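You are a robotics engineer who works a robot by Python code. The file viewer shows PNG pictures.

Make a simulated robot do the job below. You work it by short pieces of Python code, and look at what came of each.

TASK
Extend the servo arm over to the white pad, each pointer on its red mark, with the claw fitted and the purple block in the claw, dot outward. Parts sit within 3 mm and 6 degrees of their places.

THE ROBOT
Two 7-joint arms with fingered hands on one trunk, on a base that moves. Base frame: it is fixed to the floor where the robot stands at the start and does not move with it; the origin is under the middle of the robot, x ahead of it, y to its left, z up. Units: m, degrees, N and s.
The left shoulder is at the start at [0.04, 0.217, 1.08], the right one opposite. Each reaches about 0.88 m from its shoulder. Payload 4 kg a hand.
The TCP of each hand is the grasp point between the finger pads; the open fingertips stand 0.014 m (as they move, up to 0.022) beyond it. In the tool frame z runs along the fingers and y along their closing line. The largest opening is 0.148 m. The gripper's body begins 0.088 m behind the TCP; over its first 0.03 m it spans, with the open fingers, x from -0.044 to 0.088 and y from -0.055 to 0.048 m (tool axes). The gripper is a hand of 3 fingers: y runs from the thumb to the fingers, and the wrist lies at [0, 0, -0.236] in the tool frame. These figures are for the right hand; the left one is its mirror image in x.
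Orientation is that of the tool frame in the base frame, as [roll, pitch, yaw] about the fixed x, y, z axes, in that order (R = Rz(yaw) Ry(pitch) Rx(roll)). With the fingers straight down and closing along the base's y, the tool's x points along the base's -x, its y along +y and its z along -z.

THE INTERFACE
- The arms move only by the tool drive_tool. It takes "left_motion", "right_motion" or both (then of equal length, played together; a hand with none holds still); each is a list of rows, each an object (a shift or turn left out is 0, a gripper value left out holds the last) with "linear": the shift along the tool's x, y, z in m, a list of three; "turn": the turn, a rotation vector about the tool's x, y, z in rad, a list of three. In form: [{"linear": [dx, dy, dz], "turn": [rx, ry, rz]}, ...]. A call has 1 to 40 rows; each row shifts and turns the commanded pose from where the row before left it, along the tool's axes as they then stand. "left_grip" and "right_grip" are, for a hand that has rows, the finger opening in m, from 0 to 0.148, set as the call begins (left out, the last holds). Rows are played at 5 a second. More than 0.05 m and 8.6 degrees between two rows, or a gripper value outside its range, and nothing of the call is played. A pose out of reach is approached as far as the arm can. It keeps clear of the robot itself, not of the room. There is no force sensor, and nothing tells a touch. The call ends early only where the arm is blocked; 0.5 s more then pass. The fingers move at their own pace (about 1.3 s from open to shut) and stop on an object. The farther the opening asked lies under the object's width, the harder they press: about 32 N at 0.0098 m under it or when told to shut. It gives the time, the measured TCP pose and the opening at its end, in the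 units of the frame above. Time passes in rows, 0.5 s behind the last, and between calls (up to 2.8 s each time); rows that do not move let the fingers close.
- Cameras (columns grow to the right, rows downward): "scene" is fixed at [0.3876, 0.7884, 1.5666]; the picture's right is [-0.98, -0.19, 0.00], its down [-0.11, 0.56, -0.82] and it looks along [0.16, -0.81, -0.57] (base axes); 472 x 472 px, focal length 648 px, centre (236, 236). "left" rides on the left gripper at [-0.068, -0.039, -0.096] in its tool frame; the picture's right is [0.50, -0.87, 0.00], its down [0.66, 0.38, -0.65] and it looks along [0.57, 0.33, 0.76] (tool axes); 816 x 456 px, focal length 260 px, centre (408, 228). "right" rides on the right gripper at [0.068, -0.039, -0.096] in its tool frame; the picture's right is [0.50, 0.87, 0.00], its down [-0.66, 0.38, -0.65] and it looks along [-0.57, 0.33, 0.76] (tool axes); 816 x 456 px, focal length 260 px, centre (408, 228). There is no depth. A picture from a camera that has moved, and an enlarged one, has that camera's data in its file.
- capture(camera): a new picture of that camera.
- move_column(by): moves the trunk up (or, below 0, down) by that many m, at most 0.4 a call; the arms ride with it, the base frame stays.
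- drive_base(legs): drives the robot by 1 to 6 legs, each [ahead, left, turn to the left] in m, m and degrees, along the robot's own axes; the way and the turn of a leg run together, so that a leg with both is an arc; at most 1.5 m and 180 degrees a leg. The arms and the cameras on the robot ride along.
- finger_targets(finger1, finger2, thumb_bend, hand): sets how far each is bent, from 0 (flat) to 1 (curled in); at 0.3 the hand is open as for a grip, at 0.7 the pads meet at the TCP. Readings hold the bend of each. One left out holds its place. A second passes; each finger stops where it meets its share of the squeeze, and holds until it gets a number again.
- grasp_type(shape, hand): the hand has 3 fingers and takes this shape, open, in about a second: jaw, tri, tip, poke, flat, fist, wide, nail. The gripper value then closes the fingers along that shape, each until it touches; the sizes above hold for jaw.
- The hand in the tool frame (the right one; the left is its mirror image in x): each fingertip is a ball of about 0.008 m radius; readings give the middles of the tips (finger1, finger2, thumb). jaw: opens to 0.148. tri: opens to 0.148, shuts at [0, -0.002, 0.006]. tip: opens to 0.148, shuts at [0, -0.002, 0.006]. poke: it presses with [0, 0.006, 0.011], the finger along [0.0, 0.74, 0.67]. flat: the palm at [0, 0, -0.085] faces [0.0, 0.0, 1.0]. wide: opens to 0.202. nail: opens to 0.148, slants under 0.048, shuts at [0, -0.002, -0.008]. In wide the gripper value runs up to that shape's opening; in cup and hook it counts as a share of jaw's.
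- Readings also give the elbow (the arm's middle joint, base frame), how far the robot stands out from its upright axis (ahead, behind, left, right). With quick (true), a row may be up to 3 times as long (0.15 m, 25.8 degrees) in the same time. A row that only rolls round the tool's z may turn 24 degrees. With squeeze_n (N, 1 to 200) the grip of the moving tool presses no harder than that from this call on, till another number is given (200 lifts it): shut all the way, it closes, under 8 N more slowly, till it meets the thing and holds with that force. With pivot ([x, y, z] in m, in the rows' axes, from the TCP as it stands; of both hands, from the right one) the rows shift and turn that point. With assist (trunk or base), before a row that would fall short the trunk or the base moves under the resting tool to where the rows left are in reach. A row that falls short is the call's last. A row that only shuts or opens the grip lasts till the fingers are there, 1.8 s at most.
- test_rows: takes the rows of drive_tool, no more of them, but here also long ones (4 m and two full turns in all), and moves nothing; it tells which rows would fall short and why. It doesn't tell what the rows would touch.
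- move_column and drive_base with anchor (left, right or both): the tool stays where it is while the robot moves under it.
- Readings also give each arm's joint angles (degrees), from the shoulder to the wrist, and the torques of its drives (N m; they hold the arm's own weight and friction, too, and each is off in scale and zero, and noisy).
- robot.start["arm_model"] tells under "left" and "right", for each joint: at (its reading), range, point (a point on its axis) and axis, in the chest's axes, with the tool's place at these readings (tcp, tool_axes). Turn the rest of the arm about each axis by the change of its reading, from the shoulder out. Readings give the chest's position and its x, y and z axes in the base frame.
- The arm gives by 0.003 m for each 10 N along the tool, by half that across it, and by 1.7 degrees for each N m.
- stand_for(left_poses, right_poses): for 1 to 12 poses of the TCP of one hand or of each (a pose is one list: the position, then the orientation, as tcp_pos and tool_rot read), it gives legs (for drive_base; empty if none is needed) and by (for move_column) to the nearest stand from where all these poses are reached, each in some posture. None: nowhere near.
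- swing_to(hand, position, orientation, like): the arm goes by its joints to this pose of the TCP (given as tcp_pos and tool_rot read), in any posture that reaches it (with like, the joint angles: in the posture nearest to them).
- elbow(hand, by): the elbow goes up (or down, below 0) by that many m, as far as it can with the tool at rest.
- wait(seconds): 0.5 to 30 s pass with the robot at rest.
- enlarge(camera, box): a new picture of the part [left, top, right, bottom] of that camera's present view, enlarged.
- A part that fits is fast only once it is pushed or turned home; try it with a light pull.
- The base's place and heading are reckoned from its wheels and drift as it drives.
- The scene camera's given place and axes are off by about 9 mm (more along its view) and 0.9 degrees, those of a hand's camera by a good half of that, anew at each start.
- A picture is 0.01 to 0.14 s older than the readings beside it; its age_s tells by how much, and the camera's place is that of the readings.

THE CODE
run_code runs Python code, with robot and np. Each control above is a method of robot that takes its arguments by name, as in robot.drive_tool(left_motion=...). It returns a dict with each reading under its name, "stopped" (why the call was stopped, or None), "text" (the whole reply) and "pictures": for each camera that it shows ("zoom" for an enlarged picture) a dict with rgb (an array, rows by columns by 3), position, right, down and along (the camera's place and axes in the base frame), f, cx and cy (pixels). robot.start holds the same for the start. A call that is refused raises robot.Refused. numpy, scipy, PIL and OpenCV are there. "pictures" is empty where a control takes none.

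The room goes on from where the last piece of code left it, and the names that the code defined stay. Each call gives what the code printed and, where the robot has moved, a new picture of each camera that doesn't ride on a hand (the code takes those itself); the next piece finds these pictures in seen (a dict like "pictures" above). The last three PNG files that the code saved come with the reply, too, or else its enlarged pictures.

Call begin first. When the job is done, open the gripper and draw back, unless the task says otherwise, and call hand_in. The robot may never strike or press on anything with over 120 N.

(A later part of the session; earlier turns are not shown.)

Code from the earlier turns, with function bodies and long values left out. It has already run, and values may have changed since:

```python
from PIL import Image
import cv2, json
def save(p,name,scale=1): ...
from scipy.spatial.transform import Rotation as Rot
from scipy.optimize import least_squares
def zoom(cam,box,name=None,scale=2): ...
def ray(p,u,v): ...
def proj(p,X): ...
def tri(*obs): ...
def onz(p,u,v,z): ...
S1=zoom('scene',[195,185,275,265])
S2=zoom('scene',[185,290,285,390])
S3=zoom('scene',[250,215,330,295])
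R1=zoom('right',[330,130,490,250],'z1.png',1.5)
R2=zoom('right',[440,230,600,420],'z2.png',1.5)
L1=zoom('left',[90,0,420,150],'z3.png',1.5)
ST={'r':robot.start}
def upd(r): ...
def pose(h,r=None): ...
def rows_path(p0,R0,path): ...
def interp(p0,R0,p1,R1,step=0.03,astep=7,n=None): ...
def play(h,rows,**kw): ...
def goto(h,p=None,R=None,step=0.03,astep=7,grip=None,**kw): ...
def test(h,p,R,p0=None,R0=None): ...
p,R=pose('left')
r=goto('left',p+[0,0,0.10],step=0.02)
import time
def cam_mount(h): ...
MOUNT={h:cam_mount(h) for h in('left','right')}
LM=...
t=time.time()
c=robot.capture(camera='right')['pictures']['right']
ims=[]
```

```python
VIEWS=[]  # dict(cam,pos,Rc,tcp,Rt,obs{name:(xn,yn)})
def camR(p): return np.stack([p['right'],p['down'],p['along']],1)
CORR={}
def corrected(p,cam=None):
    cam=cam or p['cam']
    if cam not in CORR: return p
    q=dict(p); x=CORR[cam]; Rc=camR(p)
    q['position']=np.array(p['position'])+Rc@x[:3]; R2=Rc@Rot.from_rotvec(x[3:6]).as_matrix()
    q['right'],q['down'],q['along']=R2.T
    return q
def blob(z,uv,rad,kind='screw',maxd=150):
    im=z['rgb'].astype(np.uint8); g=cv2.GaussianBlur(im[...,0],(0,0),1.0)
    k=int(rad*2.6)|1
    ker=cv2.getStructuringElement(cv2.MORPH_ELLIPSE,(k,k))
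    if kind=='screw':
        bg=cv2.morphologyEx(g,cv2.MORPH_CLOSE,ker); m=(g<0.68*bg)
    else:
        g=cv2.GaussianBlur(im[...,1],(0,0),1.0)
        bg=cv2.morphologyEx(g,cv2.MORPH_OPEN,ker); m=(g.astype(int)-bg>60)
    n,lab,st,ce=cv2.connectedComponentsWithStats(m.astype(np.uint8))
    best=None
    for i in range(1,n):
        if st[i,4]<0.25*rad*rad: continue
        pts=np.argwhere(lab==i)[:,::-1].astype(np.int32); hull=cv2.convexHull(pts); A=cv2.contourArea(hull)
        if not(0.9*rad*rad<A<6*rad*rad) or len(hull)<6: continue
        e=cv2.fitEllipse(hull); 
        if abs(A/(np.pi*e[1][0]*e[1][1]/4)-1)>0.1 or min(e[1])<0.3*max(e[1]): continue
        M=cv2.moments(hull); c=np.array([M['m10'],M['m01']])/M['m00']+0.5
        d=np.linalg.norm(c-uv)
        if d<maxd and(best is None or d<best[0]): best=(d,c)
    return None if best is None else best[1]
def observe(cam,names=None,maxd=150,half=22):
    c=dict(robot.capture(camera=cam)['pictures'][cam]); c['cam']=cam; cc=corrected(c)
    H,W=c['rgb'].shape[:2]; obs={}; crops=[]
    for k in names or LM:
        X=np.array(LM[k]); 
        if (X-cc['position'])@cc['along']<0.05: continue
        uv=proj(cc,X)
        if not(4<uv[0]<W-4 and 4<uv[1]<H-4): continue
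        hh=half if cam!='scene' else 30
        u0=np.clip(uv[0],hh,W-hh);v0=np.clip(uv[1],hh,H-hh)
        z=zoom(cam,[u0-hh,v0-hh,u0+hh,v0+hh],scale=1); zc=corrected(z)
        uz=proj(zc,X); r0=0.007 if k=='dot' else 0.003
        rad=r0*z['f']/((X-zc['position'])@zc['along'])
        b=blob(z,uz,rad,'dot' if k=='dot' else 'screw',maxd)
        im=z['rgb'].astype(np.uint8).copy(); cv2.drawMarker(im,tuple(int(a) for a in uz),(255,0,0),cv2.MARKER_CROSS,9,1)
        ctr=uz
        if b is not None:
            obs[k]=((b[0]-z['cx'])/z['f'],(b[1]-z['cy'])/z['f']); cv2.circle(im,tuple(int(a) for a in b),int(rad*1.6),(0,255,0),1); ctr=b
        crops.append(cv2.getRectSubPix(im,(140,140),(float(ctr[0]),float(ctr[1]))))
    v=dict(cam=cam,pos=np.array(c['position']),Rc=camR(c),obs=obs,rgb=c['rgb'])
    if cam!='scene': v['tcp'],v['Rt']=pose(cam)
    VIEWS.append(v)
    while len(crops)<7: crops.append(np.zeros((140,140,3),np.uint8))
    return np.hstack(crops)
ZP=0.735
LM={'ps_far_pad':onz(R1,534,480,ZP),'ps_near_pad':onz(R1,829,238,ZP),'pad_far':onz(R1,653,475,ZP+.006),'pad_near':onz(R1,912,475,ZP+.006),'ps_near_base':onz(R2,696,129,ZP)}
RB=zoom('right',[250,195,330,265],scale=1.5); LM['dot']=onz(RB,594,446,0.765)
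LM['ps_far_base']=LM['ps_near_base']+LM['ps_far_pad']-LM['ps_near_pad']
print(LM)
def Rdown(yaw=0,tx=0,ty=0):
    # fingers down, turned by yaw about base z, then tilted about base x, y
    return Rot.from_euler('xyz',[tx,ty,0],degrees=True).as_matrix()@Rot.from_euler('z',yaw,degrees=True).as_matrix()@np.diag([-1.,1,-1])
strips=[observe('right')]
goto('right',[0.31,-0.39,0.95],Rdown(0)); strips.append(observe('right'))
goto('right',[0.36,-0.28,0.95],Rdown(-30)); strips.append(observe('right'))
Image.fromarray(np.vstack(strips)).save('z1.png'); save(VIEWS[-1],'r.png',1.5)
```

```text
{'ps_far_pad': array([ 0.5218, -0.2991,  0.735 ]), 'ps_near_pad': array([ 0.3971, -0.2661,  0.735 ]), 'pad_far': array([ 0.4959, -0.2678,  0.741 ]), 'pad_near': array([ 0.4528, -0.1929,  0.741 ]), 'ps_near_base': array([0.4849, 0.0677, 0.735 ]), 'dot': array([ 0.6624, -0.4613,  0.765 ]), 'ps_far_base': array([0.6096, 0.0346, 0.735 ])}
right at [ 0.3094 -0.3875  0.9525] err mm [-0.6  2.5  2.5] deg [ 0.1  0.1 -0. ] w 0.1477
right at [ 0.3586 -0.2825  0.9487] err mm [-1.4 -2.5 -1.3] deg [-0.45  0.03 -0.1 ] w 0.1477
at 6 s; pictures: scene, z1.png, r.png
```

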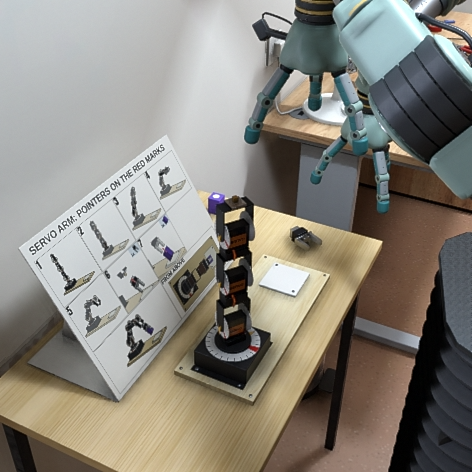

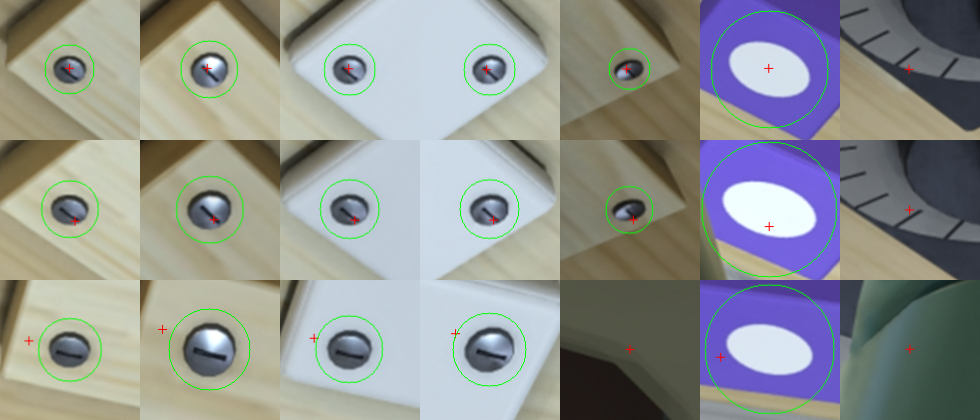

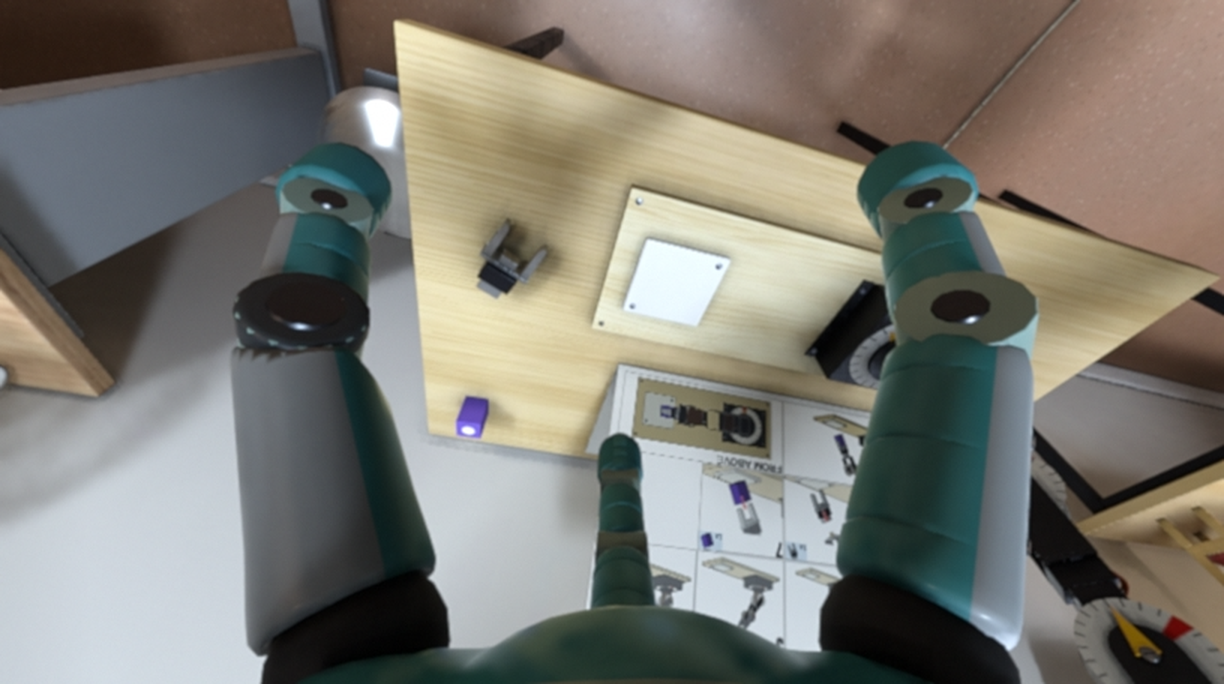

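```python
strips=[]
for p,R in [([0.36,-0.28,0.88],Rdown(-30,0,15)),([0.38,-0.33,0.88],Rdown(-75,0,0)),([0.40,-0.36,0.90],Rdown(30,0,0)),([0.44,-0.38,0.92],Rdown(70,0,0)),([0.40,-0.30,0.92],Rdown(20,-20,0)),([0.34,-0.22,0.92],Rdown(0,0,10))]:
    r=goto('right',p,R)
    if r['stopped']: break
    strips.append(observe('right'))
    print(r['right_elbow'],r['chest position'])
Image.fromarray(np.vstack(strips)).save('z1.png'); save(VIEWS[-1],'r.png',1.5)
```

```text
right at [ 0.3619 -0.279   0.8791] err mm [ 1.9  1.  -0.9] deg [ 0.25 -0.21  0.19] w 0.1477
[0.2569, -0.4449, 1.2704] [0.0041, -0.0015, 1.0789]
right at [ 0.3752 -0.3163  0.8796] err mm [-4.8 13.7 -0.4] deg [ 2.1   4.26 12.79] w 0.1477
[0.2256, -0.4138, 1.3253] [0.0038, -0.0016, 1.0793]
right at [ 0.3999 -0.359   0.902 ] err mm [-0.1  1.   2. ] deg [ 0.1  -0.17  0.1 ] w 0.1477
[0.1918, -0.4853, 1.2795] [0.0039, -0.0015, 1.0802]
right at [ 0.4398 -0.3773  0.9212] err mm [-0.2  2.7  1.2] deg [ 0.01  0.32 -0.2 ] w 0.1477
[0.2043, -0.4791, 1.2765] [0.0041, -0.002, 1.0792]
right at [ 0.4009 -0.3019  0.9177] err mm [ 0.9 -1.9 -2.3] deg [-0.32 -0.34  0.07] w 0.1477
[0.2662, -0.4322, 1.274] [0.0043, -0.0012, 1.0796]
right at [ 0.3406 -0.2211  0.9231] err mm [ 0.6 -1.1  3.1] deg [ 0.1  -0.2   0.18] w 0.1477
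[0.2633, -0.458, 1.2415] [0.004, -0.0015, 1.0799]
at 19 s; pictures: scene, z1.png, r.png
```

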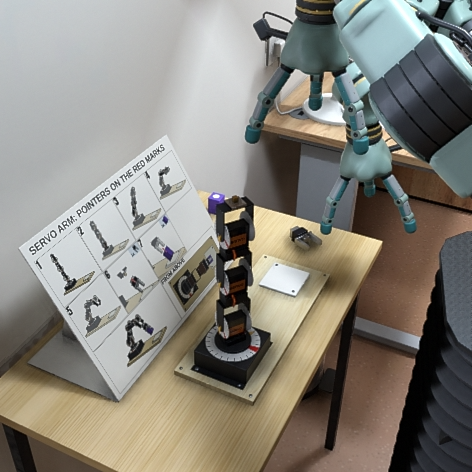

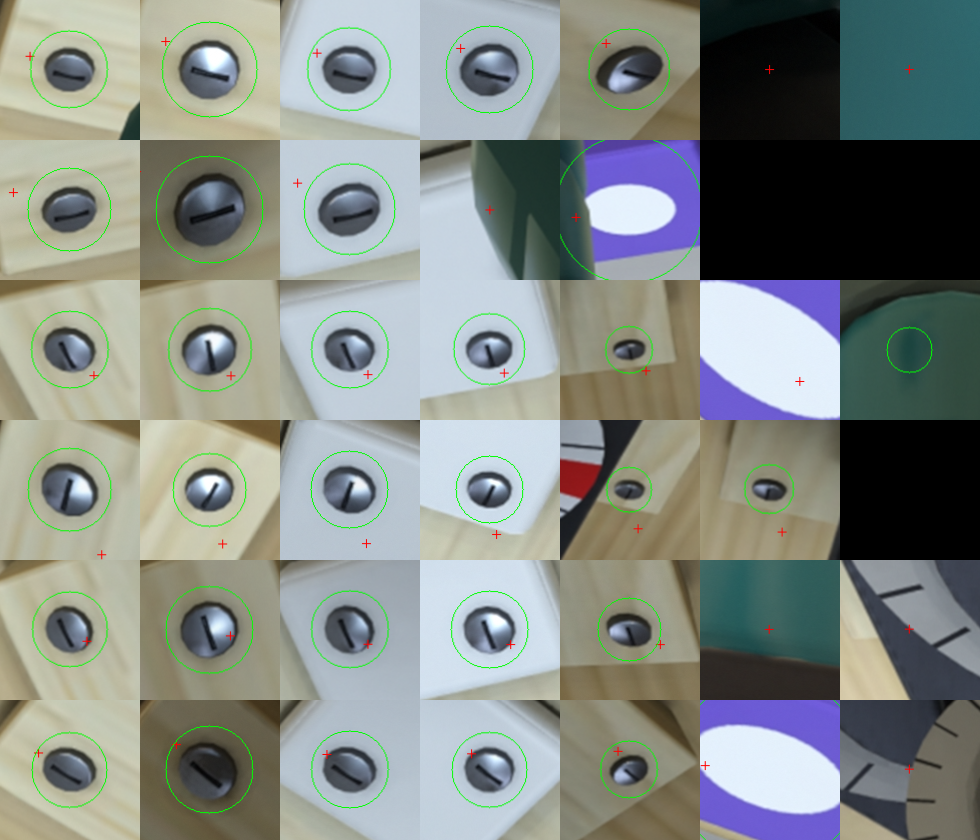

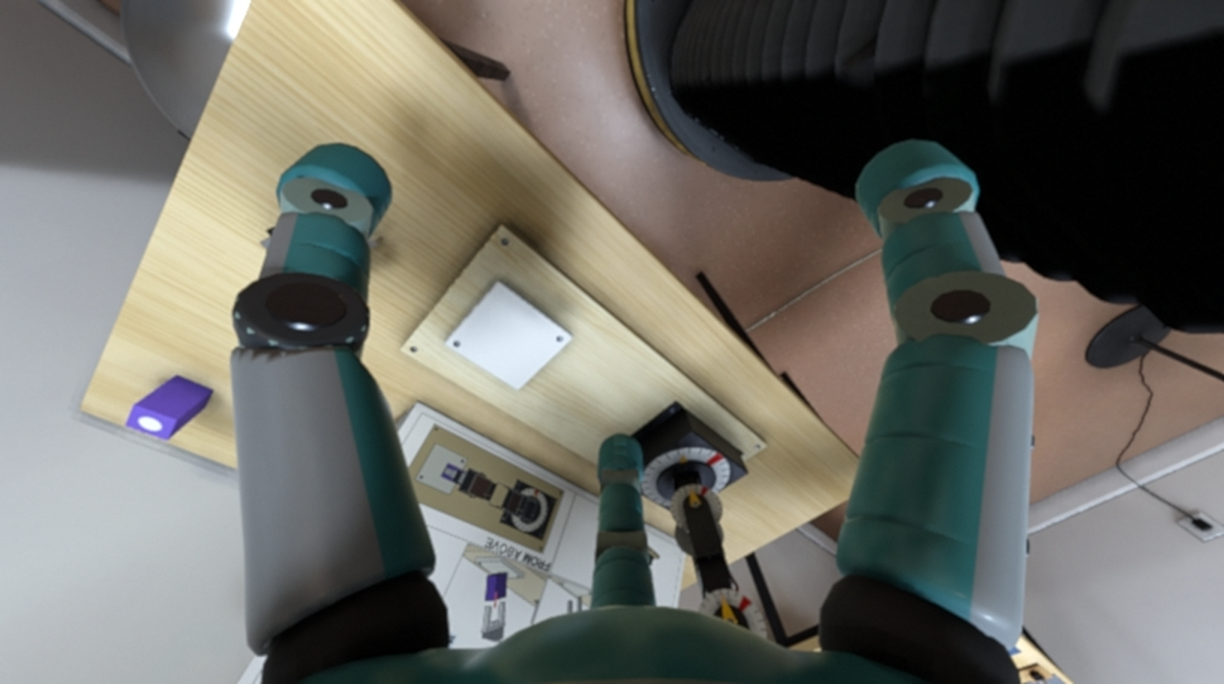

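```python
del VIEWS[4]['obs']['dot']; VIEWS[5]['obs'].pop('ps_far_base',None)
sc=observe('scene',maxd=110); Image.fromarray(sc).save('z1.png')
def BA(sp=0.0015,sr=0.003,verbose=True,cams=('right','left','scene')):
    V=[v for v in VIEWS if v['cam'] in cams and len(v['obs'])>0]
    names=[k for k in LM if sum(k in v['obs'] for v in V)>=2]
    x0=np.concatenate([np.concatenate([LM[k] for k in names])]+[CORR.get(c,np.zeros(6)) for c in cams]+[np.zeros(6*len(V))])
    nl=3*len(names)
    def un(x):
        return dict(zip(names,x[:nl].reshape(-1,3))),dict(zip(cams,x[nl:nl+6*len(cams)].reshape(-1,6))),x[nl+6*len(cams):].reshape(-1,6)
    def res(x,det=False):
        L,C,D=un(x); r=[];dd=[]
        for v,d in zip(V,D):
            c=C[v['cam']]; Rc=Rot.from_rotvec(d[3:]).as_matrix()@v['Rc']; o=v['pos']+d[:3]+Rc@c[:3]; Rc=Rc@Rot.from_rotvec(c[3:]).as_matrix()
            e=[]
            for k,m in v['obs'].items():
                if k not in L: continue
                Y=Rc.T@(L[k]-o); e+=list((Y[:2]/Y[2]-m)*Y[2]/np.linalg.norm(Y)*Y[2]/0.00025)
            r+=e; dd.append(np.array(e)*0.25)
            s=1 if v['cam']!='scene' else 0.01
            r+=list(d[:3]/sp/s)+list(d[3:]/sr/s)
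        for c in cams: r+=list(C[c][:3]/0.01)+list(C[c][3:]/0.02)
        return dd if det else np.array(r)
    s=least_squares(res,x0,loss='soft_l1',x_scale=0.001)
    L,C,D=un(s.x); LM.update(L)
    for c in cams:
        if any(v['cam']==c for v in V): CORR[c]=C[c]
    for v,d,e in zip(V,D,res(s.x,True)):
        v['d']=d
        if verbose: print(v['cam'],'dpos mm',(d[:3]*1000).round(1),'drot',np.degrees(d[3:]).round(2),'rms mm %.2f max %.2f'%(np.sqrt(np.mean(e**2)),abs(e).max()))
    for c in CORR: print(c,(CORR[c][:3]*1000).round(1),np.degrees(CORR[c][3:]).round(2))
    for k in L: print(k,L[k])
BA(cams=('right',))
for v in VIEWS[:9]: print((v['Rt'].T@(v['pos']-v['tcp'])*1000).round(1),np.degrees(Rot.from_matrix(v['Rt'].T@v['Rc']@MOUNT['right'][1].T).as_rotvec()).round(2))
```

```text
right dpos mm [-0.5 -0.4  0. ] drot [ 0.06  0.06 -0.04] rms mm 0.02 max 0.04
right dpos mm [ 0.   0.9 -0.1] drot [ 0.07 -0.04 -0.01] rms mm 0.03 max 0.07
right dpos mm [ 0.1 -0.4  0.3] drot [-0.11 -0.08 -0.  ] rms mm 0.03 max 0.05
right dpos mm [-0.2 -0.4  0.2] drot [ 0.06  0.02 -0.05] rms mm 0.03 max 0.05
right dpos mm [0.1 0.2 0.3] drot [ 0.01 -0.01 -0.04] rms mm 0.03 max 0.04
right dpos mm [ 0.6  0.6 -0. ] drot [0.01 0.02 0.05] rms mm 0.03 max 0.05
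right dpos mm [ 0.1 -0.6  0.1] drot [ 0.04 -0.01 -0.09] rms mm 0.01 max 0.03
right dpos mm [-0.   0.5 -0.2] drot [-0.05 -0.    0.08] rms mm 0.02 max 0.04
right dpos mm [-0.2 -0.2 -0.6] drot [-0.11  0.05  0.14] rms mm 0.04 max 0.09
right [-3.5  2.3 -3.4] [-0.44 -0.33 -0.1 ]
ps_far_pad [ 0.5327 -0.3006  0.733 ]
ps_near_pad [ 0.4048 -0.2666  0.7331]
pad_far [ 0.5047 -0.2693  0.7411]
pad_near [ 0.4605 -0.1933  0.7412]
ps_near_base [0.4954 0.0742 0.7334]
dot [ 0.6783 -0.4669  0.7624]
[ 67.8 -39.3 -96. ] [ 0. -0.  0.]
[ 68.2 -40.9 -96.6] [-0.03  0.14  0.  ]
[ 67.6 -38.4 -96.5] [-0.2   0.25  0.01]
[ 68.3 -39.7 -96.1] [ 0.06 -0.03 -0.04]
[ 67.5 -38.9 -97.2] [-0.01 -0.08 -0.1 ]
[ 69.7 -39.4 -95.7] [ 0.08  0.08 -0.03]
[ 69.3 -39.5 -96. ] [-0.01  0.03 -0.17]
[ 68.8 -40.8 -96.4] [-0.17  0.01 -0.04]
[ 67.9 -39.3 -95.3] [-0.11  0.09  0.1 ]
at 19 s; pictures: z1.png
```

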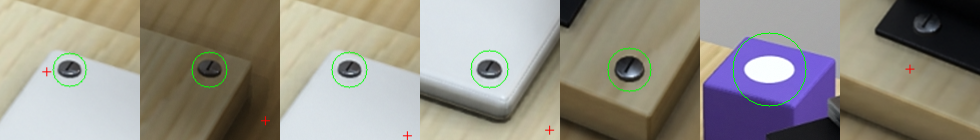

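```python
VIEWS[-1]['obs'].pop('ps_far_pad')
BA(cams=('right','scene'),verbose=False)
LM['ps_far_base']=LM['ps_near_base']+LM['ps_far_pad']-LM['ps_near_pad']
VIEWS.pop(); sc=observe('scene',maxd=40)
BA(cams=('right','scene'))
r=goto('right',[0.42,-0.27,0.93],Rdown(-20,0,-15))
c=dict(robot.capture(camera='right')['pictures']['right']);save(c,'r.png',1.5)
Image.fromarray(sc).save('z1.png')
```

```text
right [-3.3  2.3 -3.8] [-0.42 -0.38 -0.11]
scene [-0.2 -3.   3.3] [-0.86  0.25 -0.87]
ps_far_pad [ 0.5331 -0.3007  0.7326]
ps_near_pad [ 0.4049 -0.2665  0.7325]
pad_far [ 0.505  -0.2693  0.7406]
pad_near [ 0.4608 -0.1931  0.7406]
ps_near_base [0.4959 0.0753 0.7324]
dot [ 0.6785 -0.4673  0.7625]
right dpos mm [-0.6 -0.5  0.2] drot [ 0.07  0.05 -0.03] rms mm 0.02 max 0.03
right dpos mm [-0.1  0.7 -0. ] drot [ 0.07 -0.05 -0.  ] rms mm 0.03 max 0.09
right dpos mm [ 0.1 -0.3  0.4] drot [-0.12 -0.09 -0.01] rms mm 0.03 max 0.05
right dpos mm [-0.2 -0.4  0.2] drot [ 0.06  0.02 -0.06] rms mm 0.02 max 0.05
right dpos mm [0.1 0.1 0.3] drot [ 0.01 -0.02 -0.04] rms mm 0.03 max 0.04
right dpos mm [ 0.7  0.6 -0.1] drot [0.   0.02 0.05] rms mm 0.03 max 0.05
right dpos mm [ 0.2 -0.6  0. ] drot [ 0.01 -0.01 -0.09] rms mm 0.02 max 0.05
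right dpos mm [ 0.   0.5 -0.3] drot [-0.06  0.    0.08] rms mm 0.02 max 0.04
right dpos mm [-0.2  0.1 -0.7] drot [-0.11  0.05  0.13] rms mm 0.04 max 0.08
scene dpos mm [ 0. -0.  0.] drot [0. 0. 0.] rms mm 0.01 max 0.03
right [-3.3  2.3 -3.8] [-0.43 -0.39 -0.1 ]
scene [ 0.4 -3.6  3.4] [-0.89  0.22 -0.84]
ps_far_pad [ 0.5331 -0.3007  0.7326]
ps_near_pad [ 0.4049 -0.2665  0.7325]
pad_far [ 0.505  -0.2693  0.7406]
pad_near [ 0.4608 -0.1931  0.7407]
ps_near_base [0.496  0.0752 0.7325]
dot [ 0.6786 -0.4674  0.7624]
ps_far_base [0.6241 0.0411 0.7325]
right at [ 0.4216 -0.2688  0.9317] err mm [1.6 1.2 1.7] deg [ 0.03  0.18 -0.26] w 0.1477
at 20 s; pictures: scene, r.png, z1.png
```

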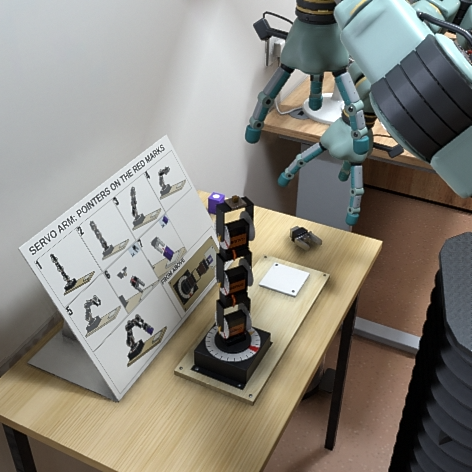

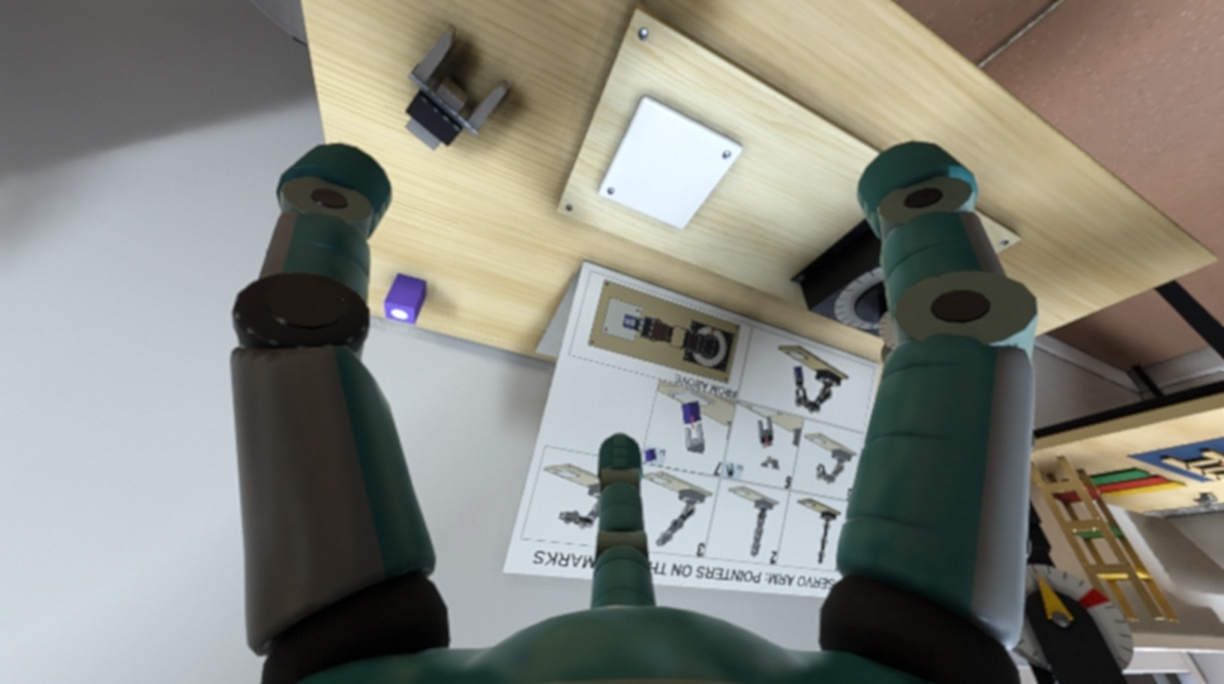

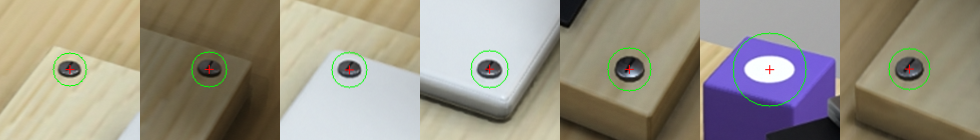

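```python
for nm,box in [('z1.png',[425,250,535,325]),('z2.png',[505,222,580,282]),('z3.png',[388,180,500,255])]:
    z=zoom('right',box); Image.fromarray(z['rgb'][::-1,::-1].astype(np.uint8)).resize((1428,798),Image.LANCZOS).save(nm)
```

```text
at 20 s; pictures: z1.png, z2.png, z3.png
```

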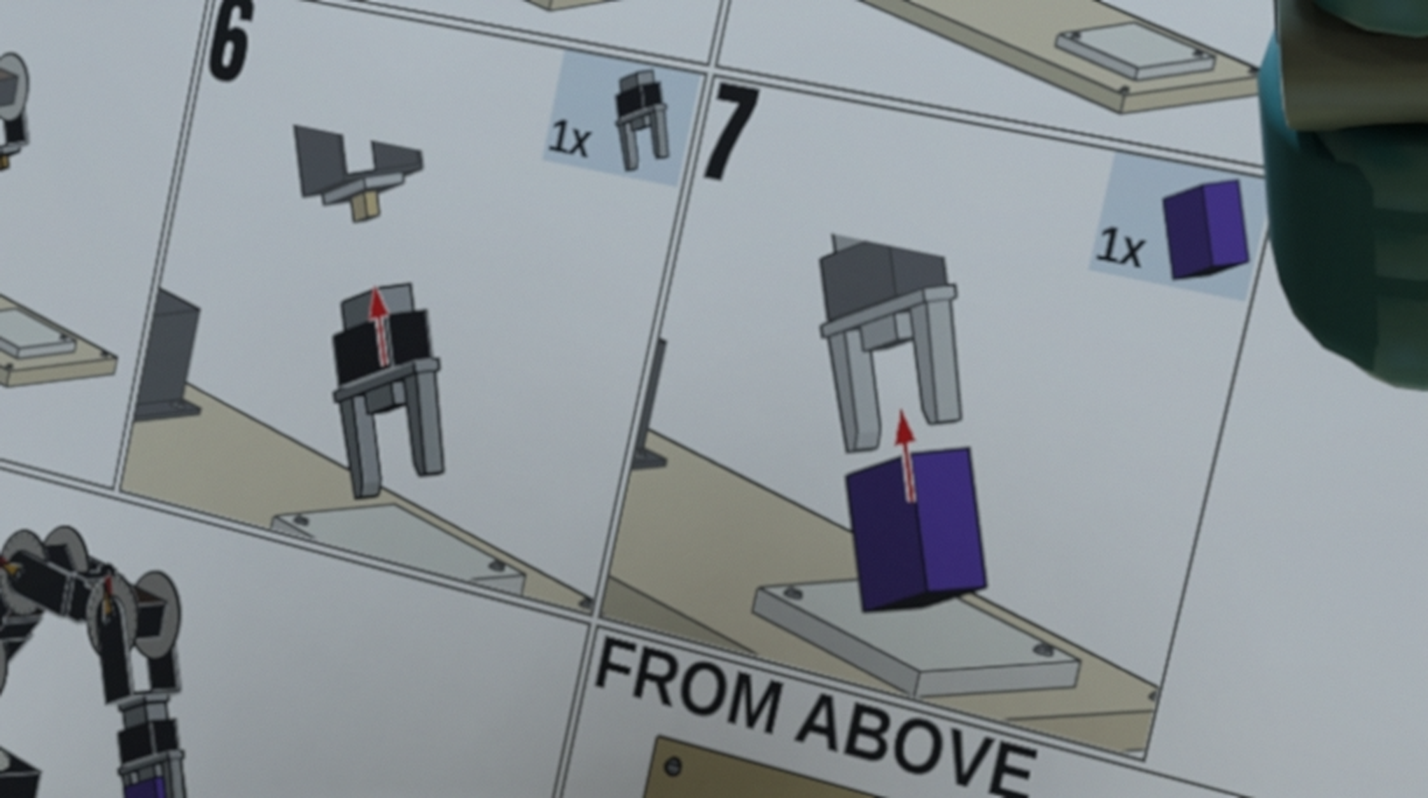

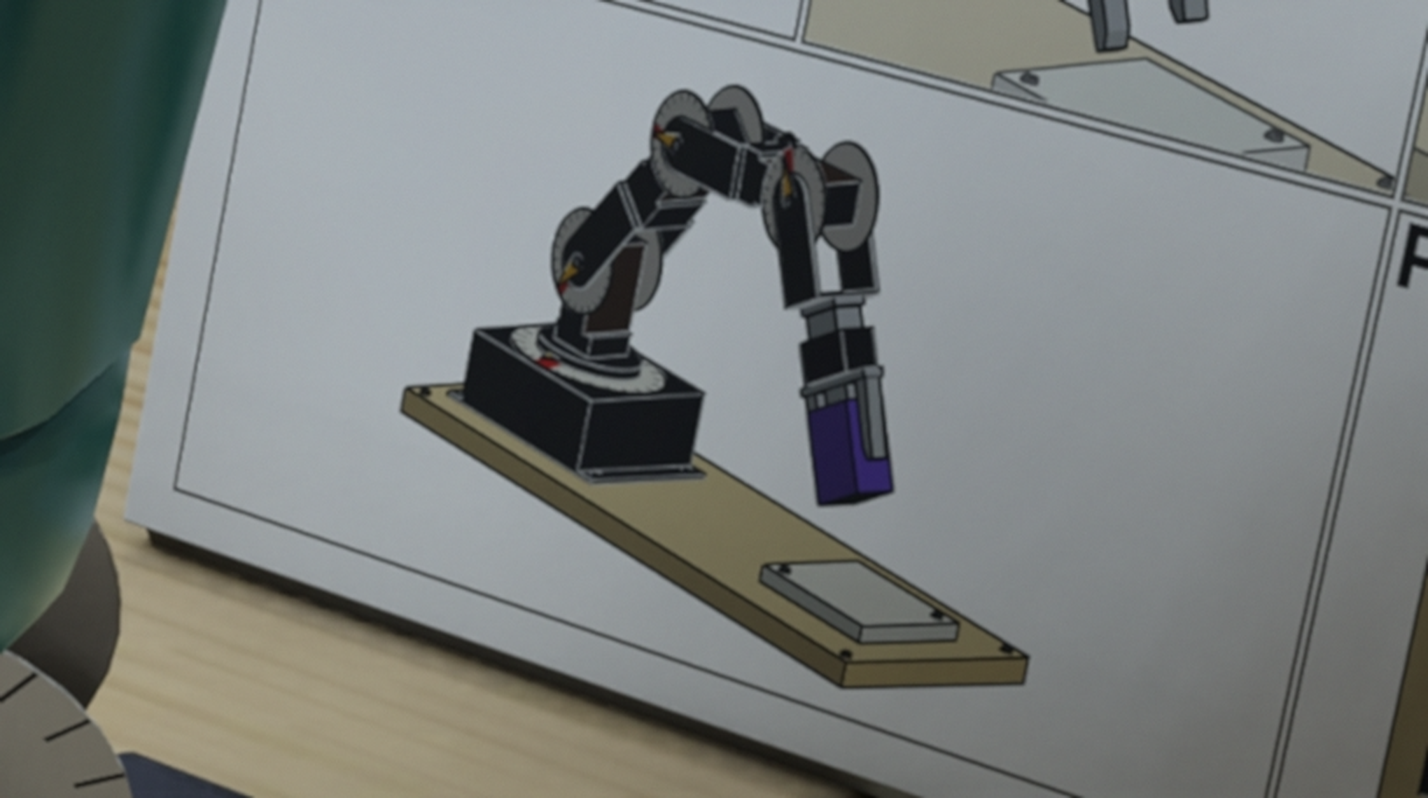

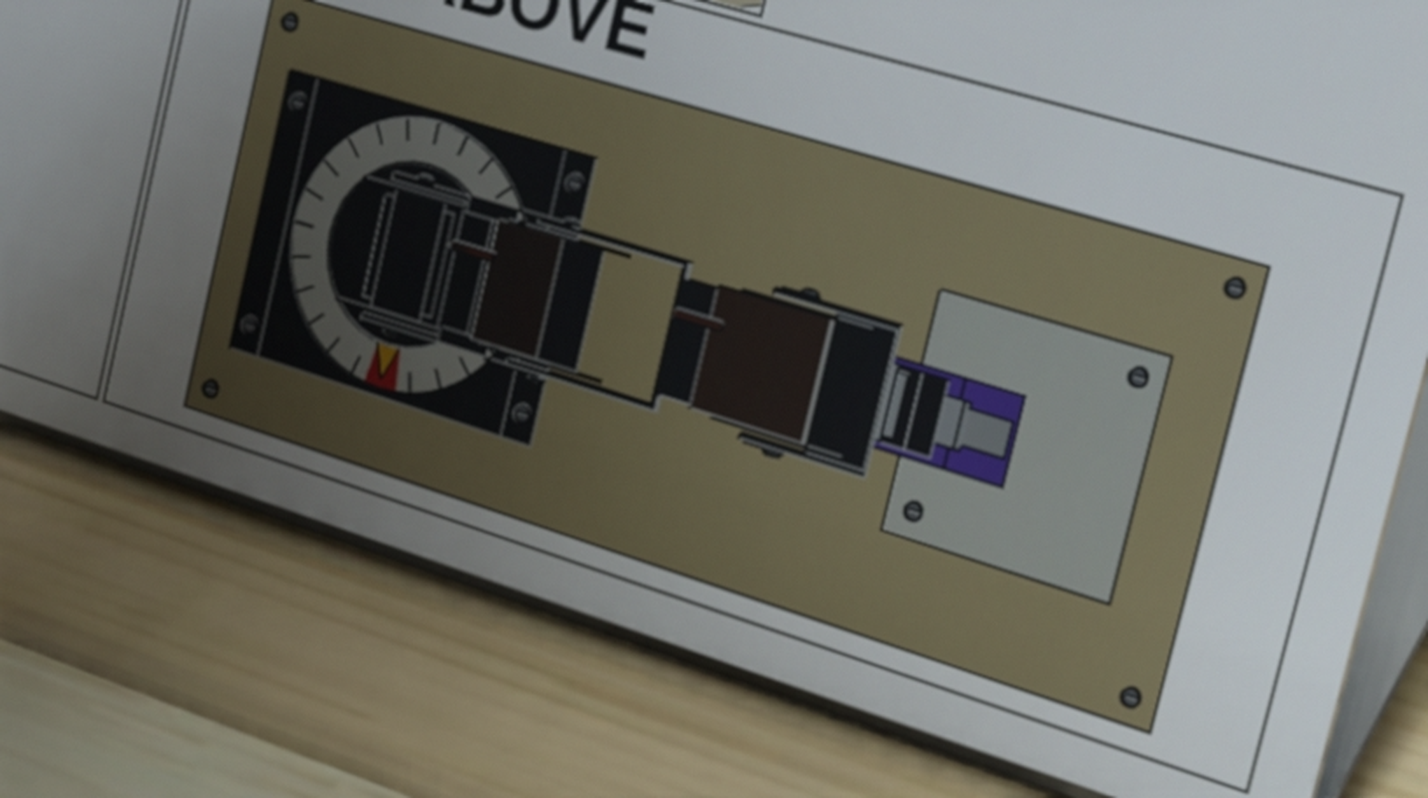

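```python
def cap(cam):
    c=dict(robot.capture(camera=cam)['pictures'][cam]); c['cam']=cam; return corrected(c)
def zat(cam,X,size,name=None,scale=1.5,aspect=None):
    # enlarged, corrected view about a point; size = half height in m
    c=cap(cam); H,W=c['rgb'].shape[:2]; X=np.array(X,float); uv=proj(c,X); d=(X-c['position'])@c['along']
    hh=min(size*c['f']/d,H/2-1); hw=min(hh*W/H,W/2-1)
    u=np.clip(uv[0],hw,W-hw); v=np.clip(uv[1],hh,H-hh)
    return corrected(zoom(cam,[u-hw,v-hh,u+hw,v+hh],name,scale))
r=goto('right',[0.40,-0.18,0.92],Rdown(35,20,-20))
print(r['right_joint angles'],r['right_elbow'])
Image.fromarray(observe('right',maxd=60)).save('z1.png')
c=cap('right');save(c,'r.png',1.5)
```

```text
right at [ 0.3983 -0.1781  0.9149] err mm [-1.7  1.9 -5.1] deg [-0.15 -0.02  0.14] w 0.1477
[-50.9, 123.3, 52.6, 140.8, -112.1, 57.2, 120.3] [0.2213, -0.5089, 1.2047]
at 22 s; pictures: scene, z1.png, r.png
```

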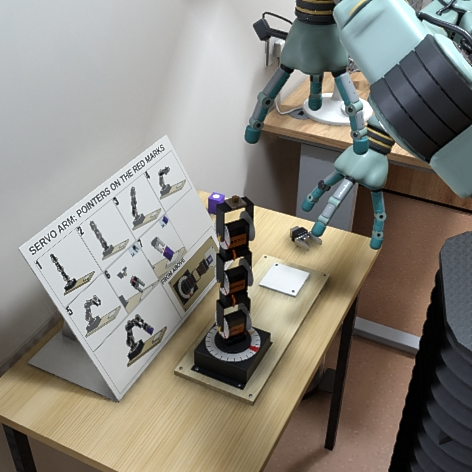

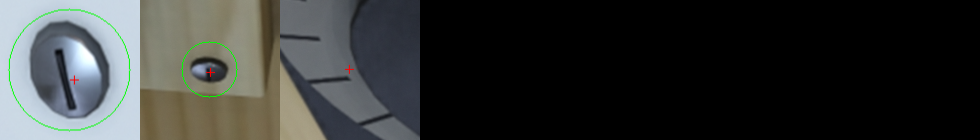

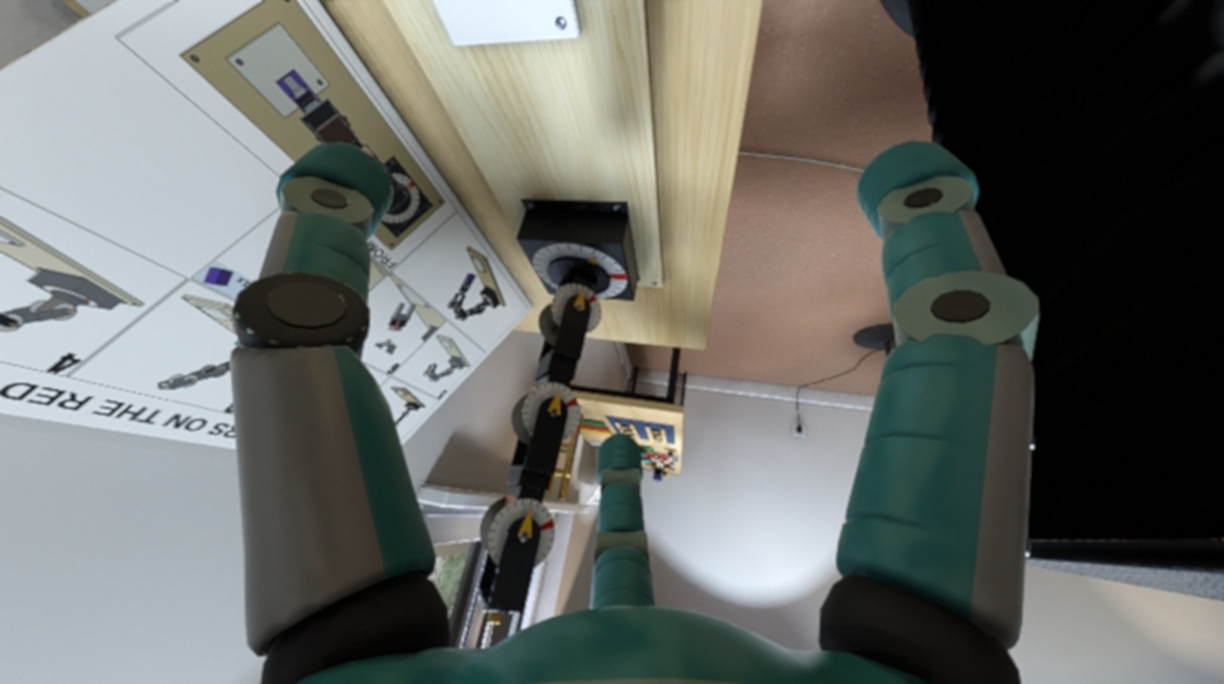

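```python
D1=corrected(zoom('right',[335,150,435,230],'z1.png',1.5))
D2=corrected(zoom('right',[335,248,400,300],'z2.png',1.5))
D3=corrected(zoom('right',[300,322,390,445],'z3.png',1.5))
```

```text
at 22 s; pictures: z1.png, z2.png, z3.png
```

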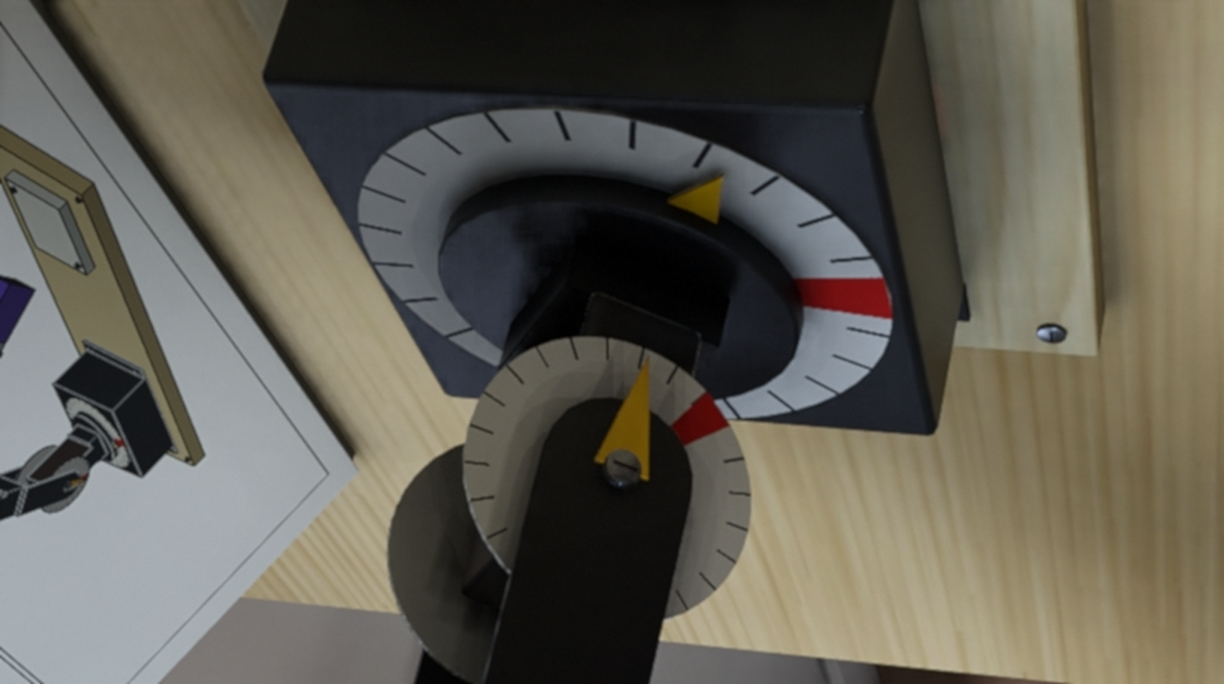

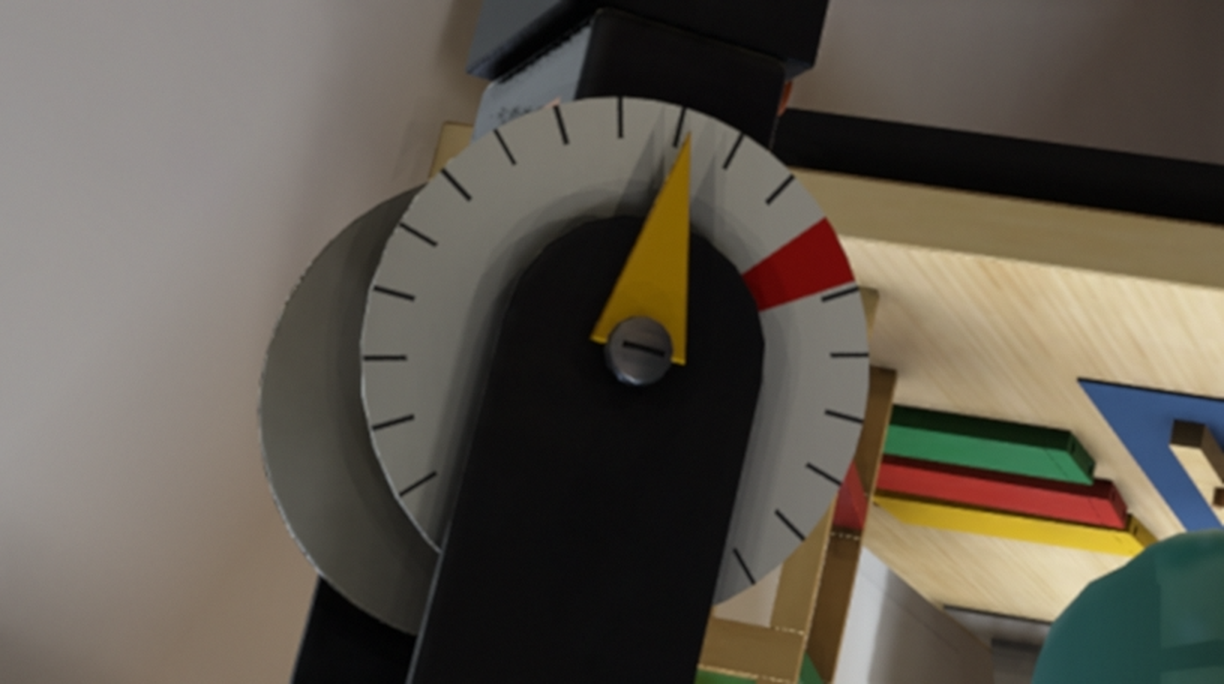

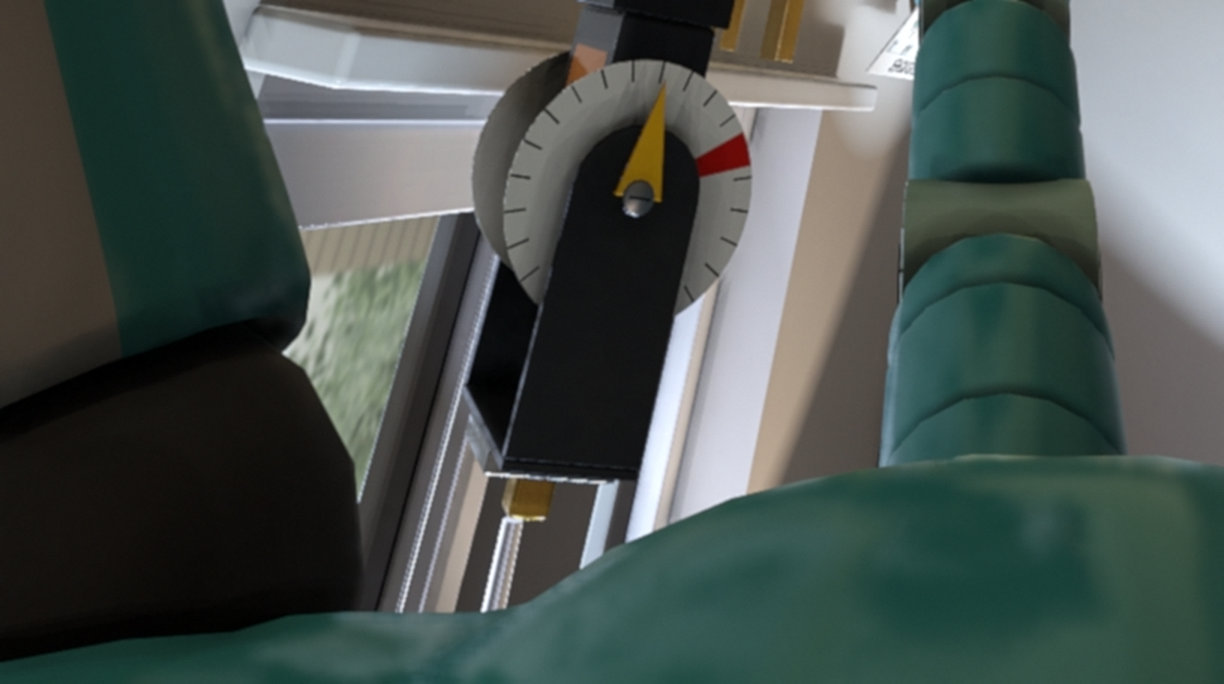

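```python
BA(cams=('right','scene'),verbose=False)
S1c,S2c,S3c=corrected(S1),corrected(S2),corrected(S3)
a=(LM['ps_far_pad']+LM['ps_near_pad'])/2-(LM['ps_far_base']+LM['ps_near_base'])/2; a[2]=0
U=a/np.linalg.norm(a); Z=np.array([0,0,1.]); W=np.cross(Z,U)   # W: away from the robot
print('U',U,'W',W,np.degrees(np.arctan2(U[1],U[0])))
PC=(LM['ps_far_base']+LM['ps_near_base'])/2; PC[2]=0
def loc(X,O=None): 
    X=np.array(X)-(PC if O is None else O); return np.array([X@U,X@W,X[2]])
for nm,o in {'ptr':[(S2c,661,391),(D1,722,177)],'red1':[(S2c,700,543),(D1,885,279)],'red2':[(S2c,672,589),(D1,892,318)],'box1':[(S2c,583,757),(D1,933,433)],'box2':[(S2c,808,407),(D1,866,108)],'top':[(S1c,697,224),(D3,637,478)],'peg':[(S1c,473,138),(D3,524,514)]}.items():
    X,e=tri(*o); print(nm,X,loc(X),e)
for k in LM: print(k,loc(LM[k]))
```

```text
right [-3.3  2.  -3.2] [-0.43 -0.39 -0.09]
scene [ 0.3 -3.3  4.5] [-0.89  0.23 -0.83]
ps_far_pad [ 0.533  -0.3008  0.7322]
ps_near_pad [ 0.4049 -0.2666  0.7321]
pad_far [ 0.505  -0.2694  0.7402]
pad_near [ 0.4609 -0.1932  0.7403]
ps_near_base [0.496  0.0749 0.7321]
dot [ 0.6784 -0.4674  0.762 ]
ps_far_base [0.6241 0.0408 0.7321]
U [-0.2577 -0.9662  0.    ] W [ 0.9662 -0.2577  0.    ] -104.93113447443096
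ptr [ 0.5096 -0.0347  0.7716] [ 0.1025 -0.0249  0.7716] [0. 0.]
red1 [ 0.4961 -0.0002  0.7691] [ 0.0726 -0.0469  0.7691] [0.0001 0.0001]
red2 [0.4993 0.0117 0.7688] [ 0.0603 -0.0468  0.7688] [0.0002 0.0002]
box1 [0.5077 0.053  0.7672] [ 0.0181 -0.0494  0.7672] [0.0002 0.0002]
box2 [ 0.4828 -0.0412  0.767 ] [ 0.1156 -0.0491  0.767 ] [0.0001 0.0001]
top [ 0.5158 -0.0128  1.049 ] [ 0.0796 -0.0246  1.049 ] [0.0002 0.0002]
peg [ 0.5432 -0.0058  1.0626] [0.0658 0.0001 1.0626] [0.0002 0.0002]
ps_far_pad [0.3535 0.0663 0.7322]
ps_near_pad [ 0.3535 -0.0663  0.7321]
pad_far [0.3304 0.0311 0.7402]
pad_near [ 0.2682 -0.0311  0.7403]
ps_near_base [ 0.     -0.0662  0.7321]
dot [0.477  0.2497 0.762 ]
ps_far_base [-0.      0.0662  0.7321]
at 22 s; pictures: none, as the robot has not moved
```

```python
T1={15:(677,366),60:(743,459),75:(749,493),90:(748,528),105:(737,561),120:(717,589),135:(687,611),-15:(609,338),-30:(572,337),-45:(537,347),-60:(507,365),-75:(484,393),-90:(469,426),-105:(464,462),-120:(469,499),-135:(485,537)}
T2={0:(684,107),15:(742,135),30:(793,177),60:(858,289),75:(868,355),90:(862,421),105:(841,484),120:(803,538),135:(753,583),-15:(620,97),-30:(556,106),-45:(495,129),-60:(443,169),-75:(401,224),-90:(374,289),-105:(364,357),-120:(373,429),-135:(400,494)}
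T3={0:(665,62),15:(693,73),30:(717,92),75:(751,177),90:(748,210),105:(738,244),120:(719,275),135:(695,302),-15:(632,61),-30:(602,68),-45:(571,85),-60:(545,108),-75:(523,139),-90:(509,174),-105:(504,211),-120:(507,248),-135:(519,281)}
REDP=[[(706,392),(728,427)],[(825,217),(854,279)],[(742,133),(750,164)]]
O=PC+U*0.0665
def axes(psi):
    R=Rot.from_euler('z',psi,degrees=True).as_matrix(); return R@U,R@W
def resid(x):
    psi,z1,z2,z3,d,r,du=x; u,w=axes(psi); out=[]
    for D,T,z in zip((D1,D2,D3),(T1,T2,T3),(z1,z2,z3)):
        for a,px in T.items():
            a=np.radians(a); X=O+du*u+Z*z-w*d+r*(-Z*np.cos(a)-u*np.sin(a)); out+=list(proj(D,X)-px)
    return np.array(out)
s=least_squares(resid,[55.3,0.81,0.9,0.995,0.022,0.026,0],x_scale=[1,.001,.001,.001,.001,.001,.001]); print(s.x,np.abs(s.fun).max(),s.fun.std())
psi,z1,z2,z3,dd,rd,du=s.x; u,w=axes(psi)
def onplane(p,px,P,n):
    o,d=ray(p,*px); return o+d*((P-o)@n)/(d@n)
for D,RP,z in zip((D1,D2,D3),REDP,(z1,z2,z3)):
    C=O+du*u+Z*z-w*dd; an=[]
    for px in RP:
        X=onplane(D,px,C,w)-C; an.append(np.degrees(np.arctan2(-X@u,-X@Z)))
    print('red',an,np.mean(an))
def aloc(X): X=X-O; return np.array([X@u,X@w,X[2]])
for nm,px in {'top L':(503,459),'top R':(637,478)}.items(): print(nm,aloc(onplane(D3,px,O-w*0.0255,w)))
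print(aloc(np.array([0.5158,-0.0128,1.049])))
for nm,px in {'br1':(248,236),'br2':(340,329),'br3':(697,224)}.items(): print(nm,aloc(onz(S1c,*px,1.049)))
for nm,px in {'pl1':(340,178),'pl2':(432,272),'pl3':(513,130)}.items(): print(nm,aloc(onz(S1c,*px,1.053)))
for nm,px in {'pg1':(434,134),'pg2':(460,160),'pg3':(514,145),'pg4':(487,119)}.items(): print(nm,aloc(onz(S1c,*px,1.0626)))
for nm,px in {'servo top1':(643,463),'servo top2':(572,393),'servo3':(392,537)}.items(): print(nm,[aloc(onz(S1c,*px,zz)) for zz in(1.005,1.01)])
```

```text
[55.1677  0.6836  0.8621  1.0309 -0.2445  0.0449 -0.0722] 2.5224872914635625 0.9646235794072157
red [np.float64(29.66925075869696), np.float64(46.0641738465304)] 37.86671230261368
red [np.float64(42.05307151260371), np.float64(57.69216866320838)] 49.87262008790604
red [np.float64(54.51426997315521), np.float64(69.39585583166115)] 61.95506290240818
top L [ 0.0125 -0.0255  1.0475]
top R [-0.0126 -0.0255  1.0487]
[-0.0126 -0.0248  1.049 ]
br1 [0.0111 0.0261 1.049 ]
br2 [-0.0127  0.0257  1.049 ]
br3 [-0.0123 -0.025   1.049 ]
pl1 [0.0122 0.0126 1.053 ]
pl2 [-0.012   0.0126  1.053 ]
pl3 [ 0.0121 -0.0121  1.053 ]
pg1 [0.0024 0.0046 1.0626]
pg2 [-0.0043  0.0046  1.0626]
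pg3 [-0.0044 -0.003   1.0626]
pg4 [ 0.0025 -0.0029  1.0626]
servo top1 [array([ 0.    , -0.0256,  1.005 ]), array([-0.0062, -0.0219,  1.01  ])]
servo top2 [array([ 0.0184, -0.0253,  1.005 ]), array([ 0.012 , -0.0216,  1.01  ])]
servo3 [array([0.0004, 0.0111, 1.005 ]), array([-0.0059,  0.0145,  1.01  ])]
at 22 s; pictures: none, as the robot has not moved
```

```python
s=least_squares(lambda x:resid(list(x[:4])+[0.0215,x[4],x[5]]),[55.3,0.81,0.9,0.995,0.026,0],x_scale=[1,.001,.001,.001,.001,.001]); print(s.x,np.abs(s.fun).max(),s.fun.std())
psi,z1,z2,z3,rd,du=s.x; dd=0.0215; u,w=axes(psi)
for nm,px in {'wrist screw':(277,584),'wrist ptr tip':(288,716)}.items(): print(nm,aloc(onplane(S1c,px,O+w*0.0265,w)))
for nm,px in {'sh screw':(319,333),'sh ptr tip':(324,419)}.items(): print(nm,aloc(onplane(S2c,px,O+w*0.0265,w)))
for nm,(D,px) in {'sh':(D1,(622,468)),'el':(D2,(638,350)),'wr':(D3,(638,199)),'sh tip':(D1,(648,358)),'el tip':(D2,(689,133)),'wr tip':(D3,(666,84))}.items(): print(nm,aloc(onplane(D,px,O-w*0.0265,w)))
for nm,px in {'link1 top':(340,915),'link1 top b':(676,800),'link1 top c':(250,808),'mount':(373,822),'mount b':(642,742)}.items(): print(nm,aloc(onplane(S1c,px,O-u*0.0123,u)))
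for nm,px in {'sv top1':(643,463),'sv 3':(392,537),'sv bot':(637,725)}.items(): print(nm,aloc(onplane(S1c,px,O-u*0.0105,u)))
zoom('scene',[200,235,275,310],'z1.png');
```

```text
[55.1677  0.8169  0.9126  1.0032  0.0241 -0.0002] 2.522487300529889 0.9646235794260635
wrist screw [0.0026 0.0265 1.0013]
wrist ptr tip [-0.0004  0.0265  0.9824]
sh screw [0.0021 0.0265 0.8156]
sh ptr tip [0.0002 0.0265 0.7963]
sh [ 0.0001 -0.0265  0.8171]
el [ 0.     -0.0265  0.9127]
wr [-0.0002 -0.0265  1.0035]
sh tip [ 0.0002 -0.0265  0.797 ]
el tip [ 0.0001 -0.0265  0.892 ]
wr tip [-0.0002 -0.0265  0.9829]
link1 top [-0.0123  0.0252  0.9577]
link1 top b [-0.0123 -0.0249  0.9588]
link1 top c [-0.0123  0.0382  0.9796]
mount [-0.0123  0.0204  0.9711]
mount b [-0.0123 -0.0194  0.9702]
sv top1 [-0.0105 -0.0193  1.0134]
sv 3 [-0.0105  0.017   1.0137]
sv bot [-0.0105 -0.0197  0.9717]
at 22 s; pictures: z1.png
```

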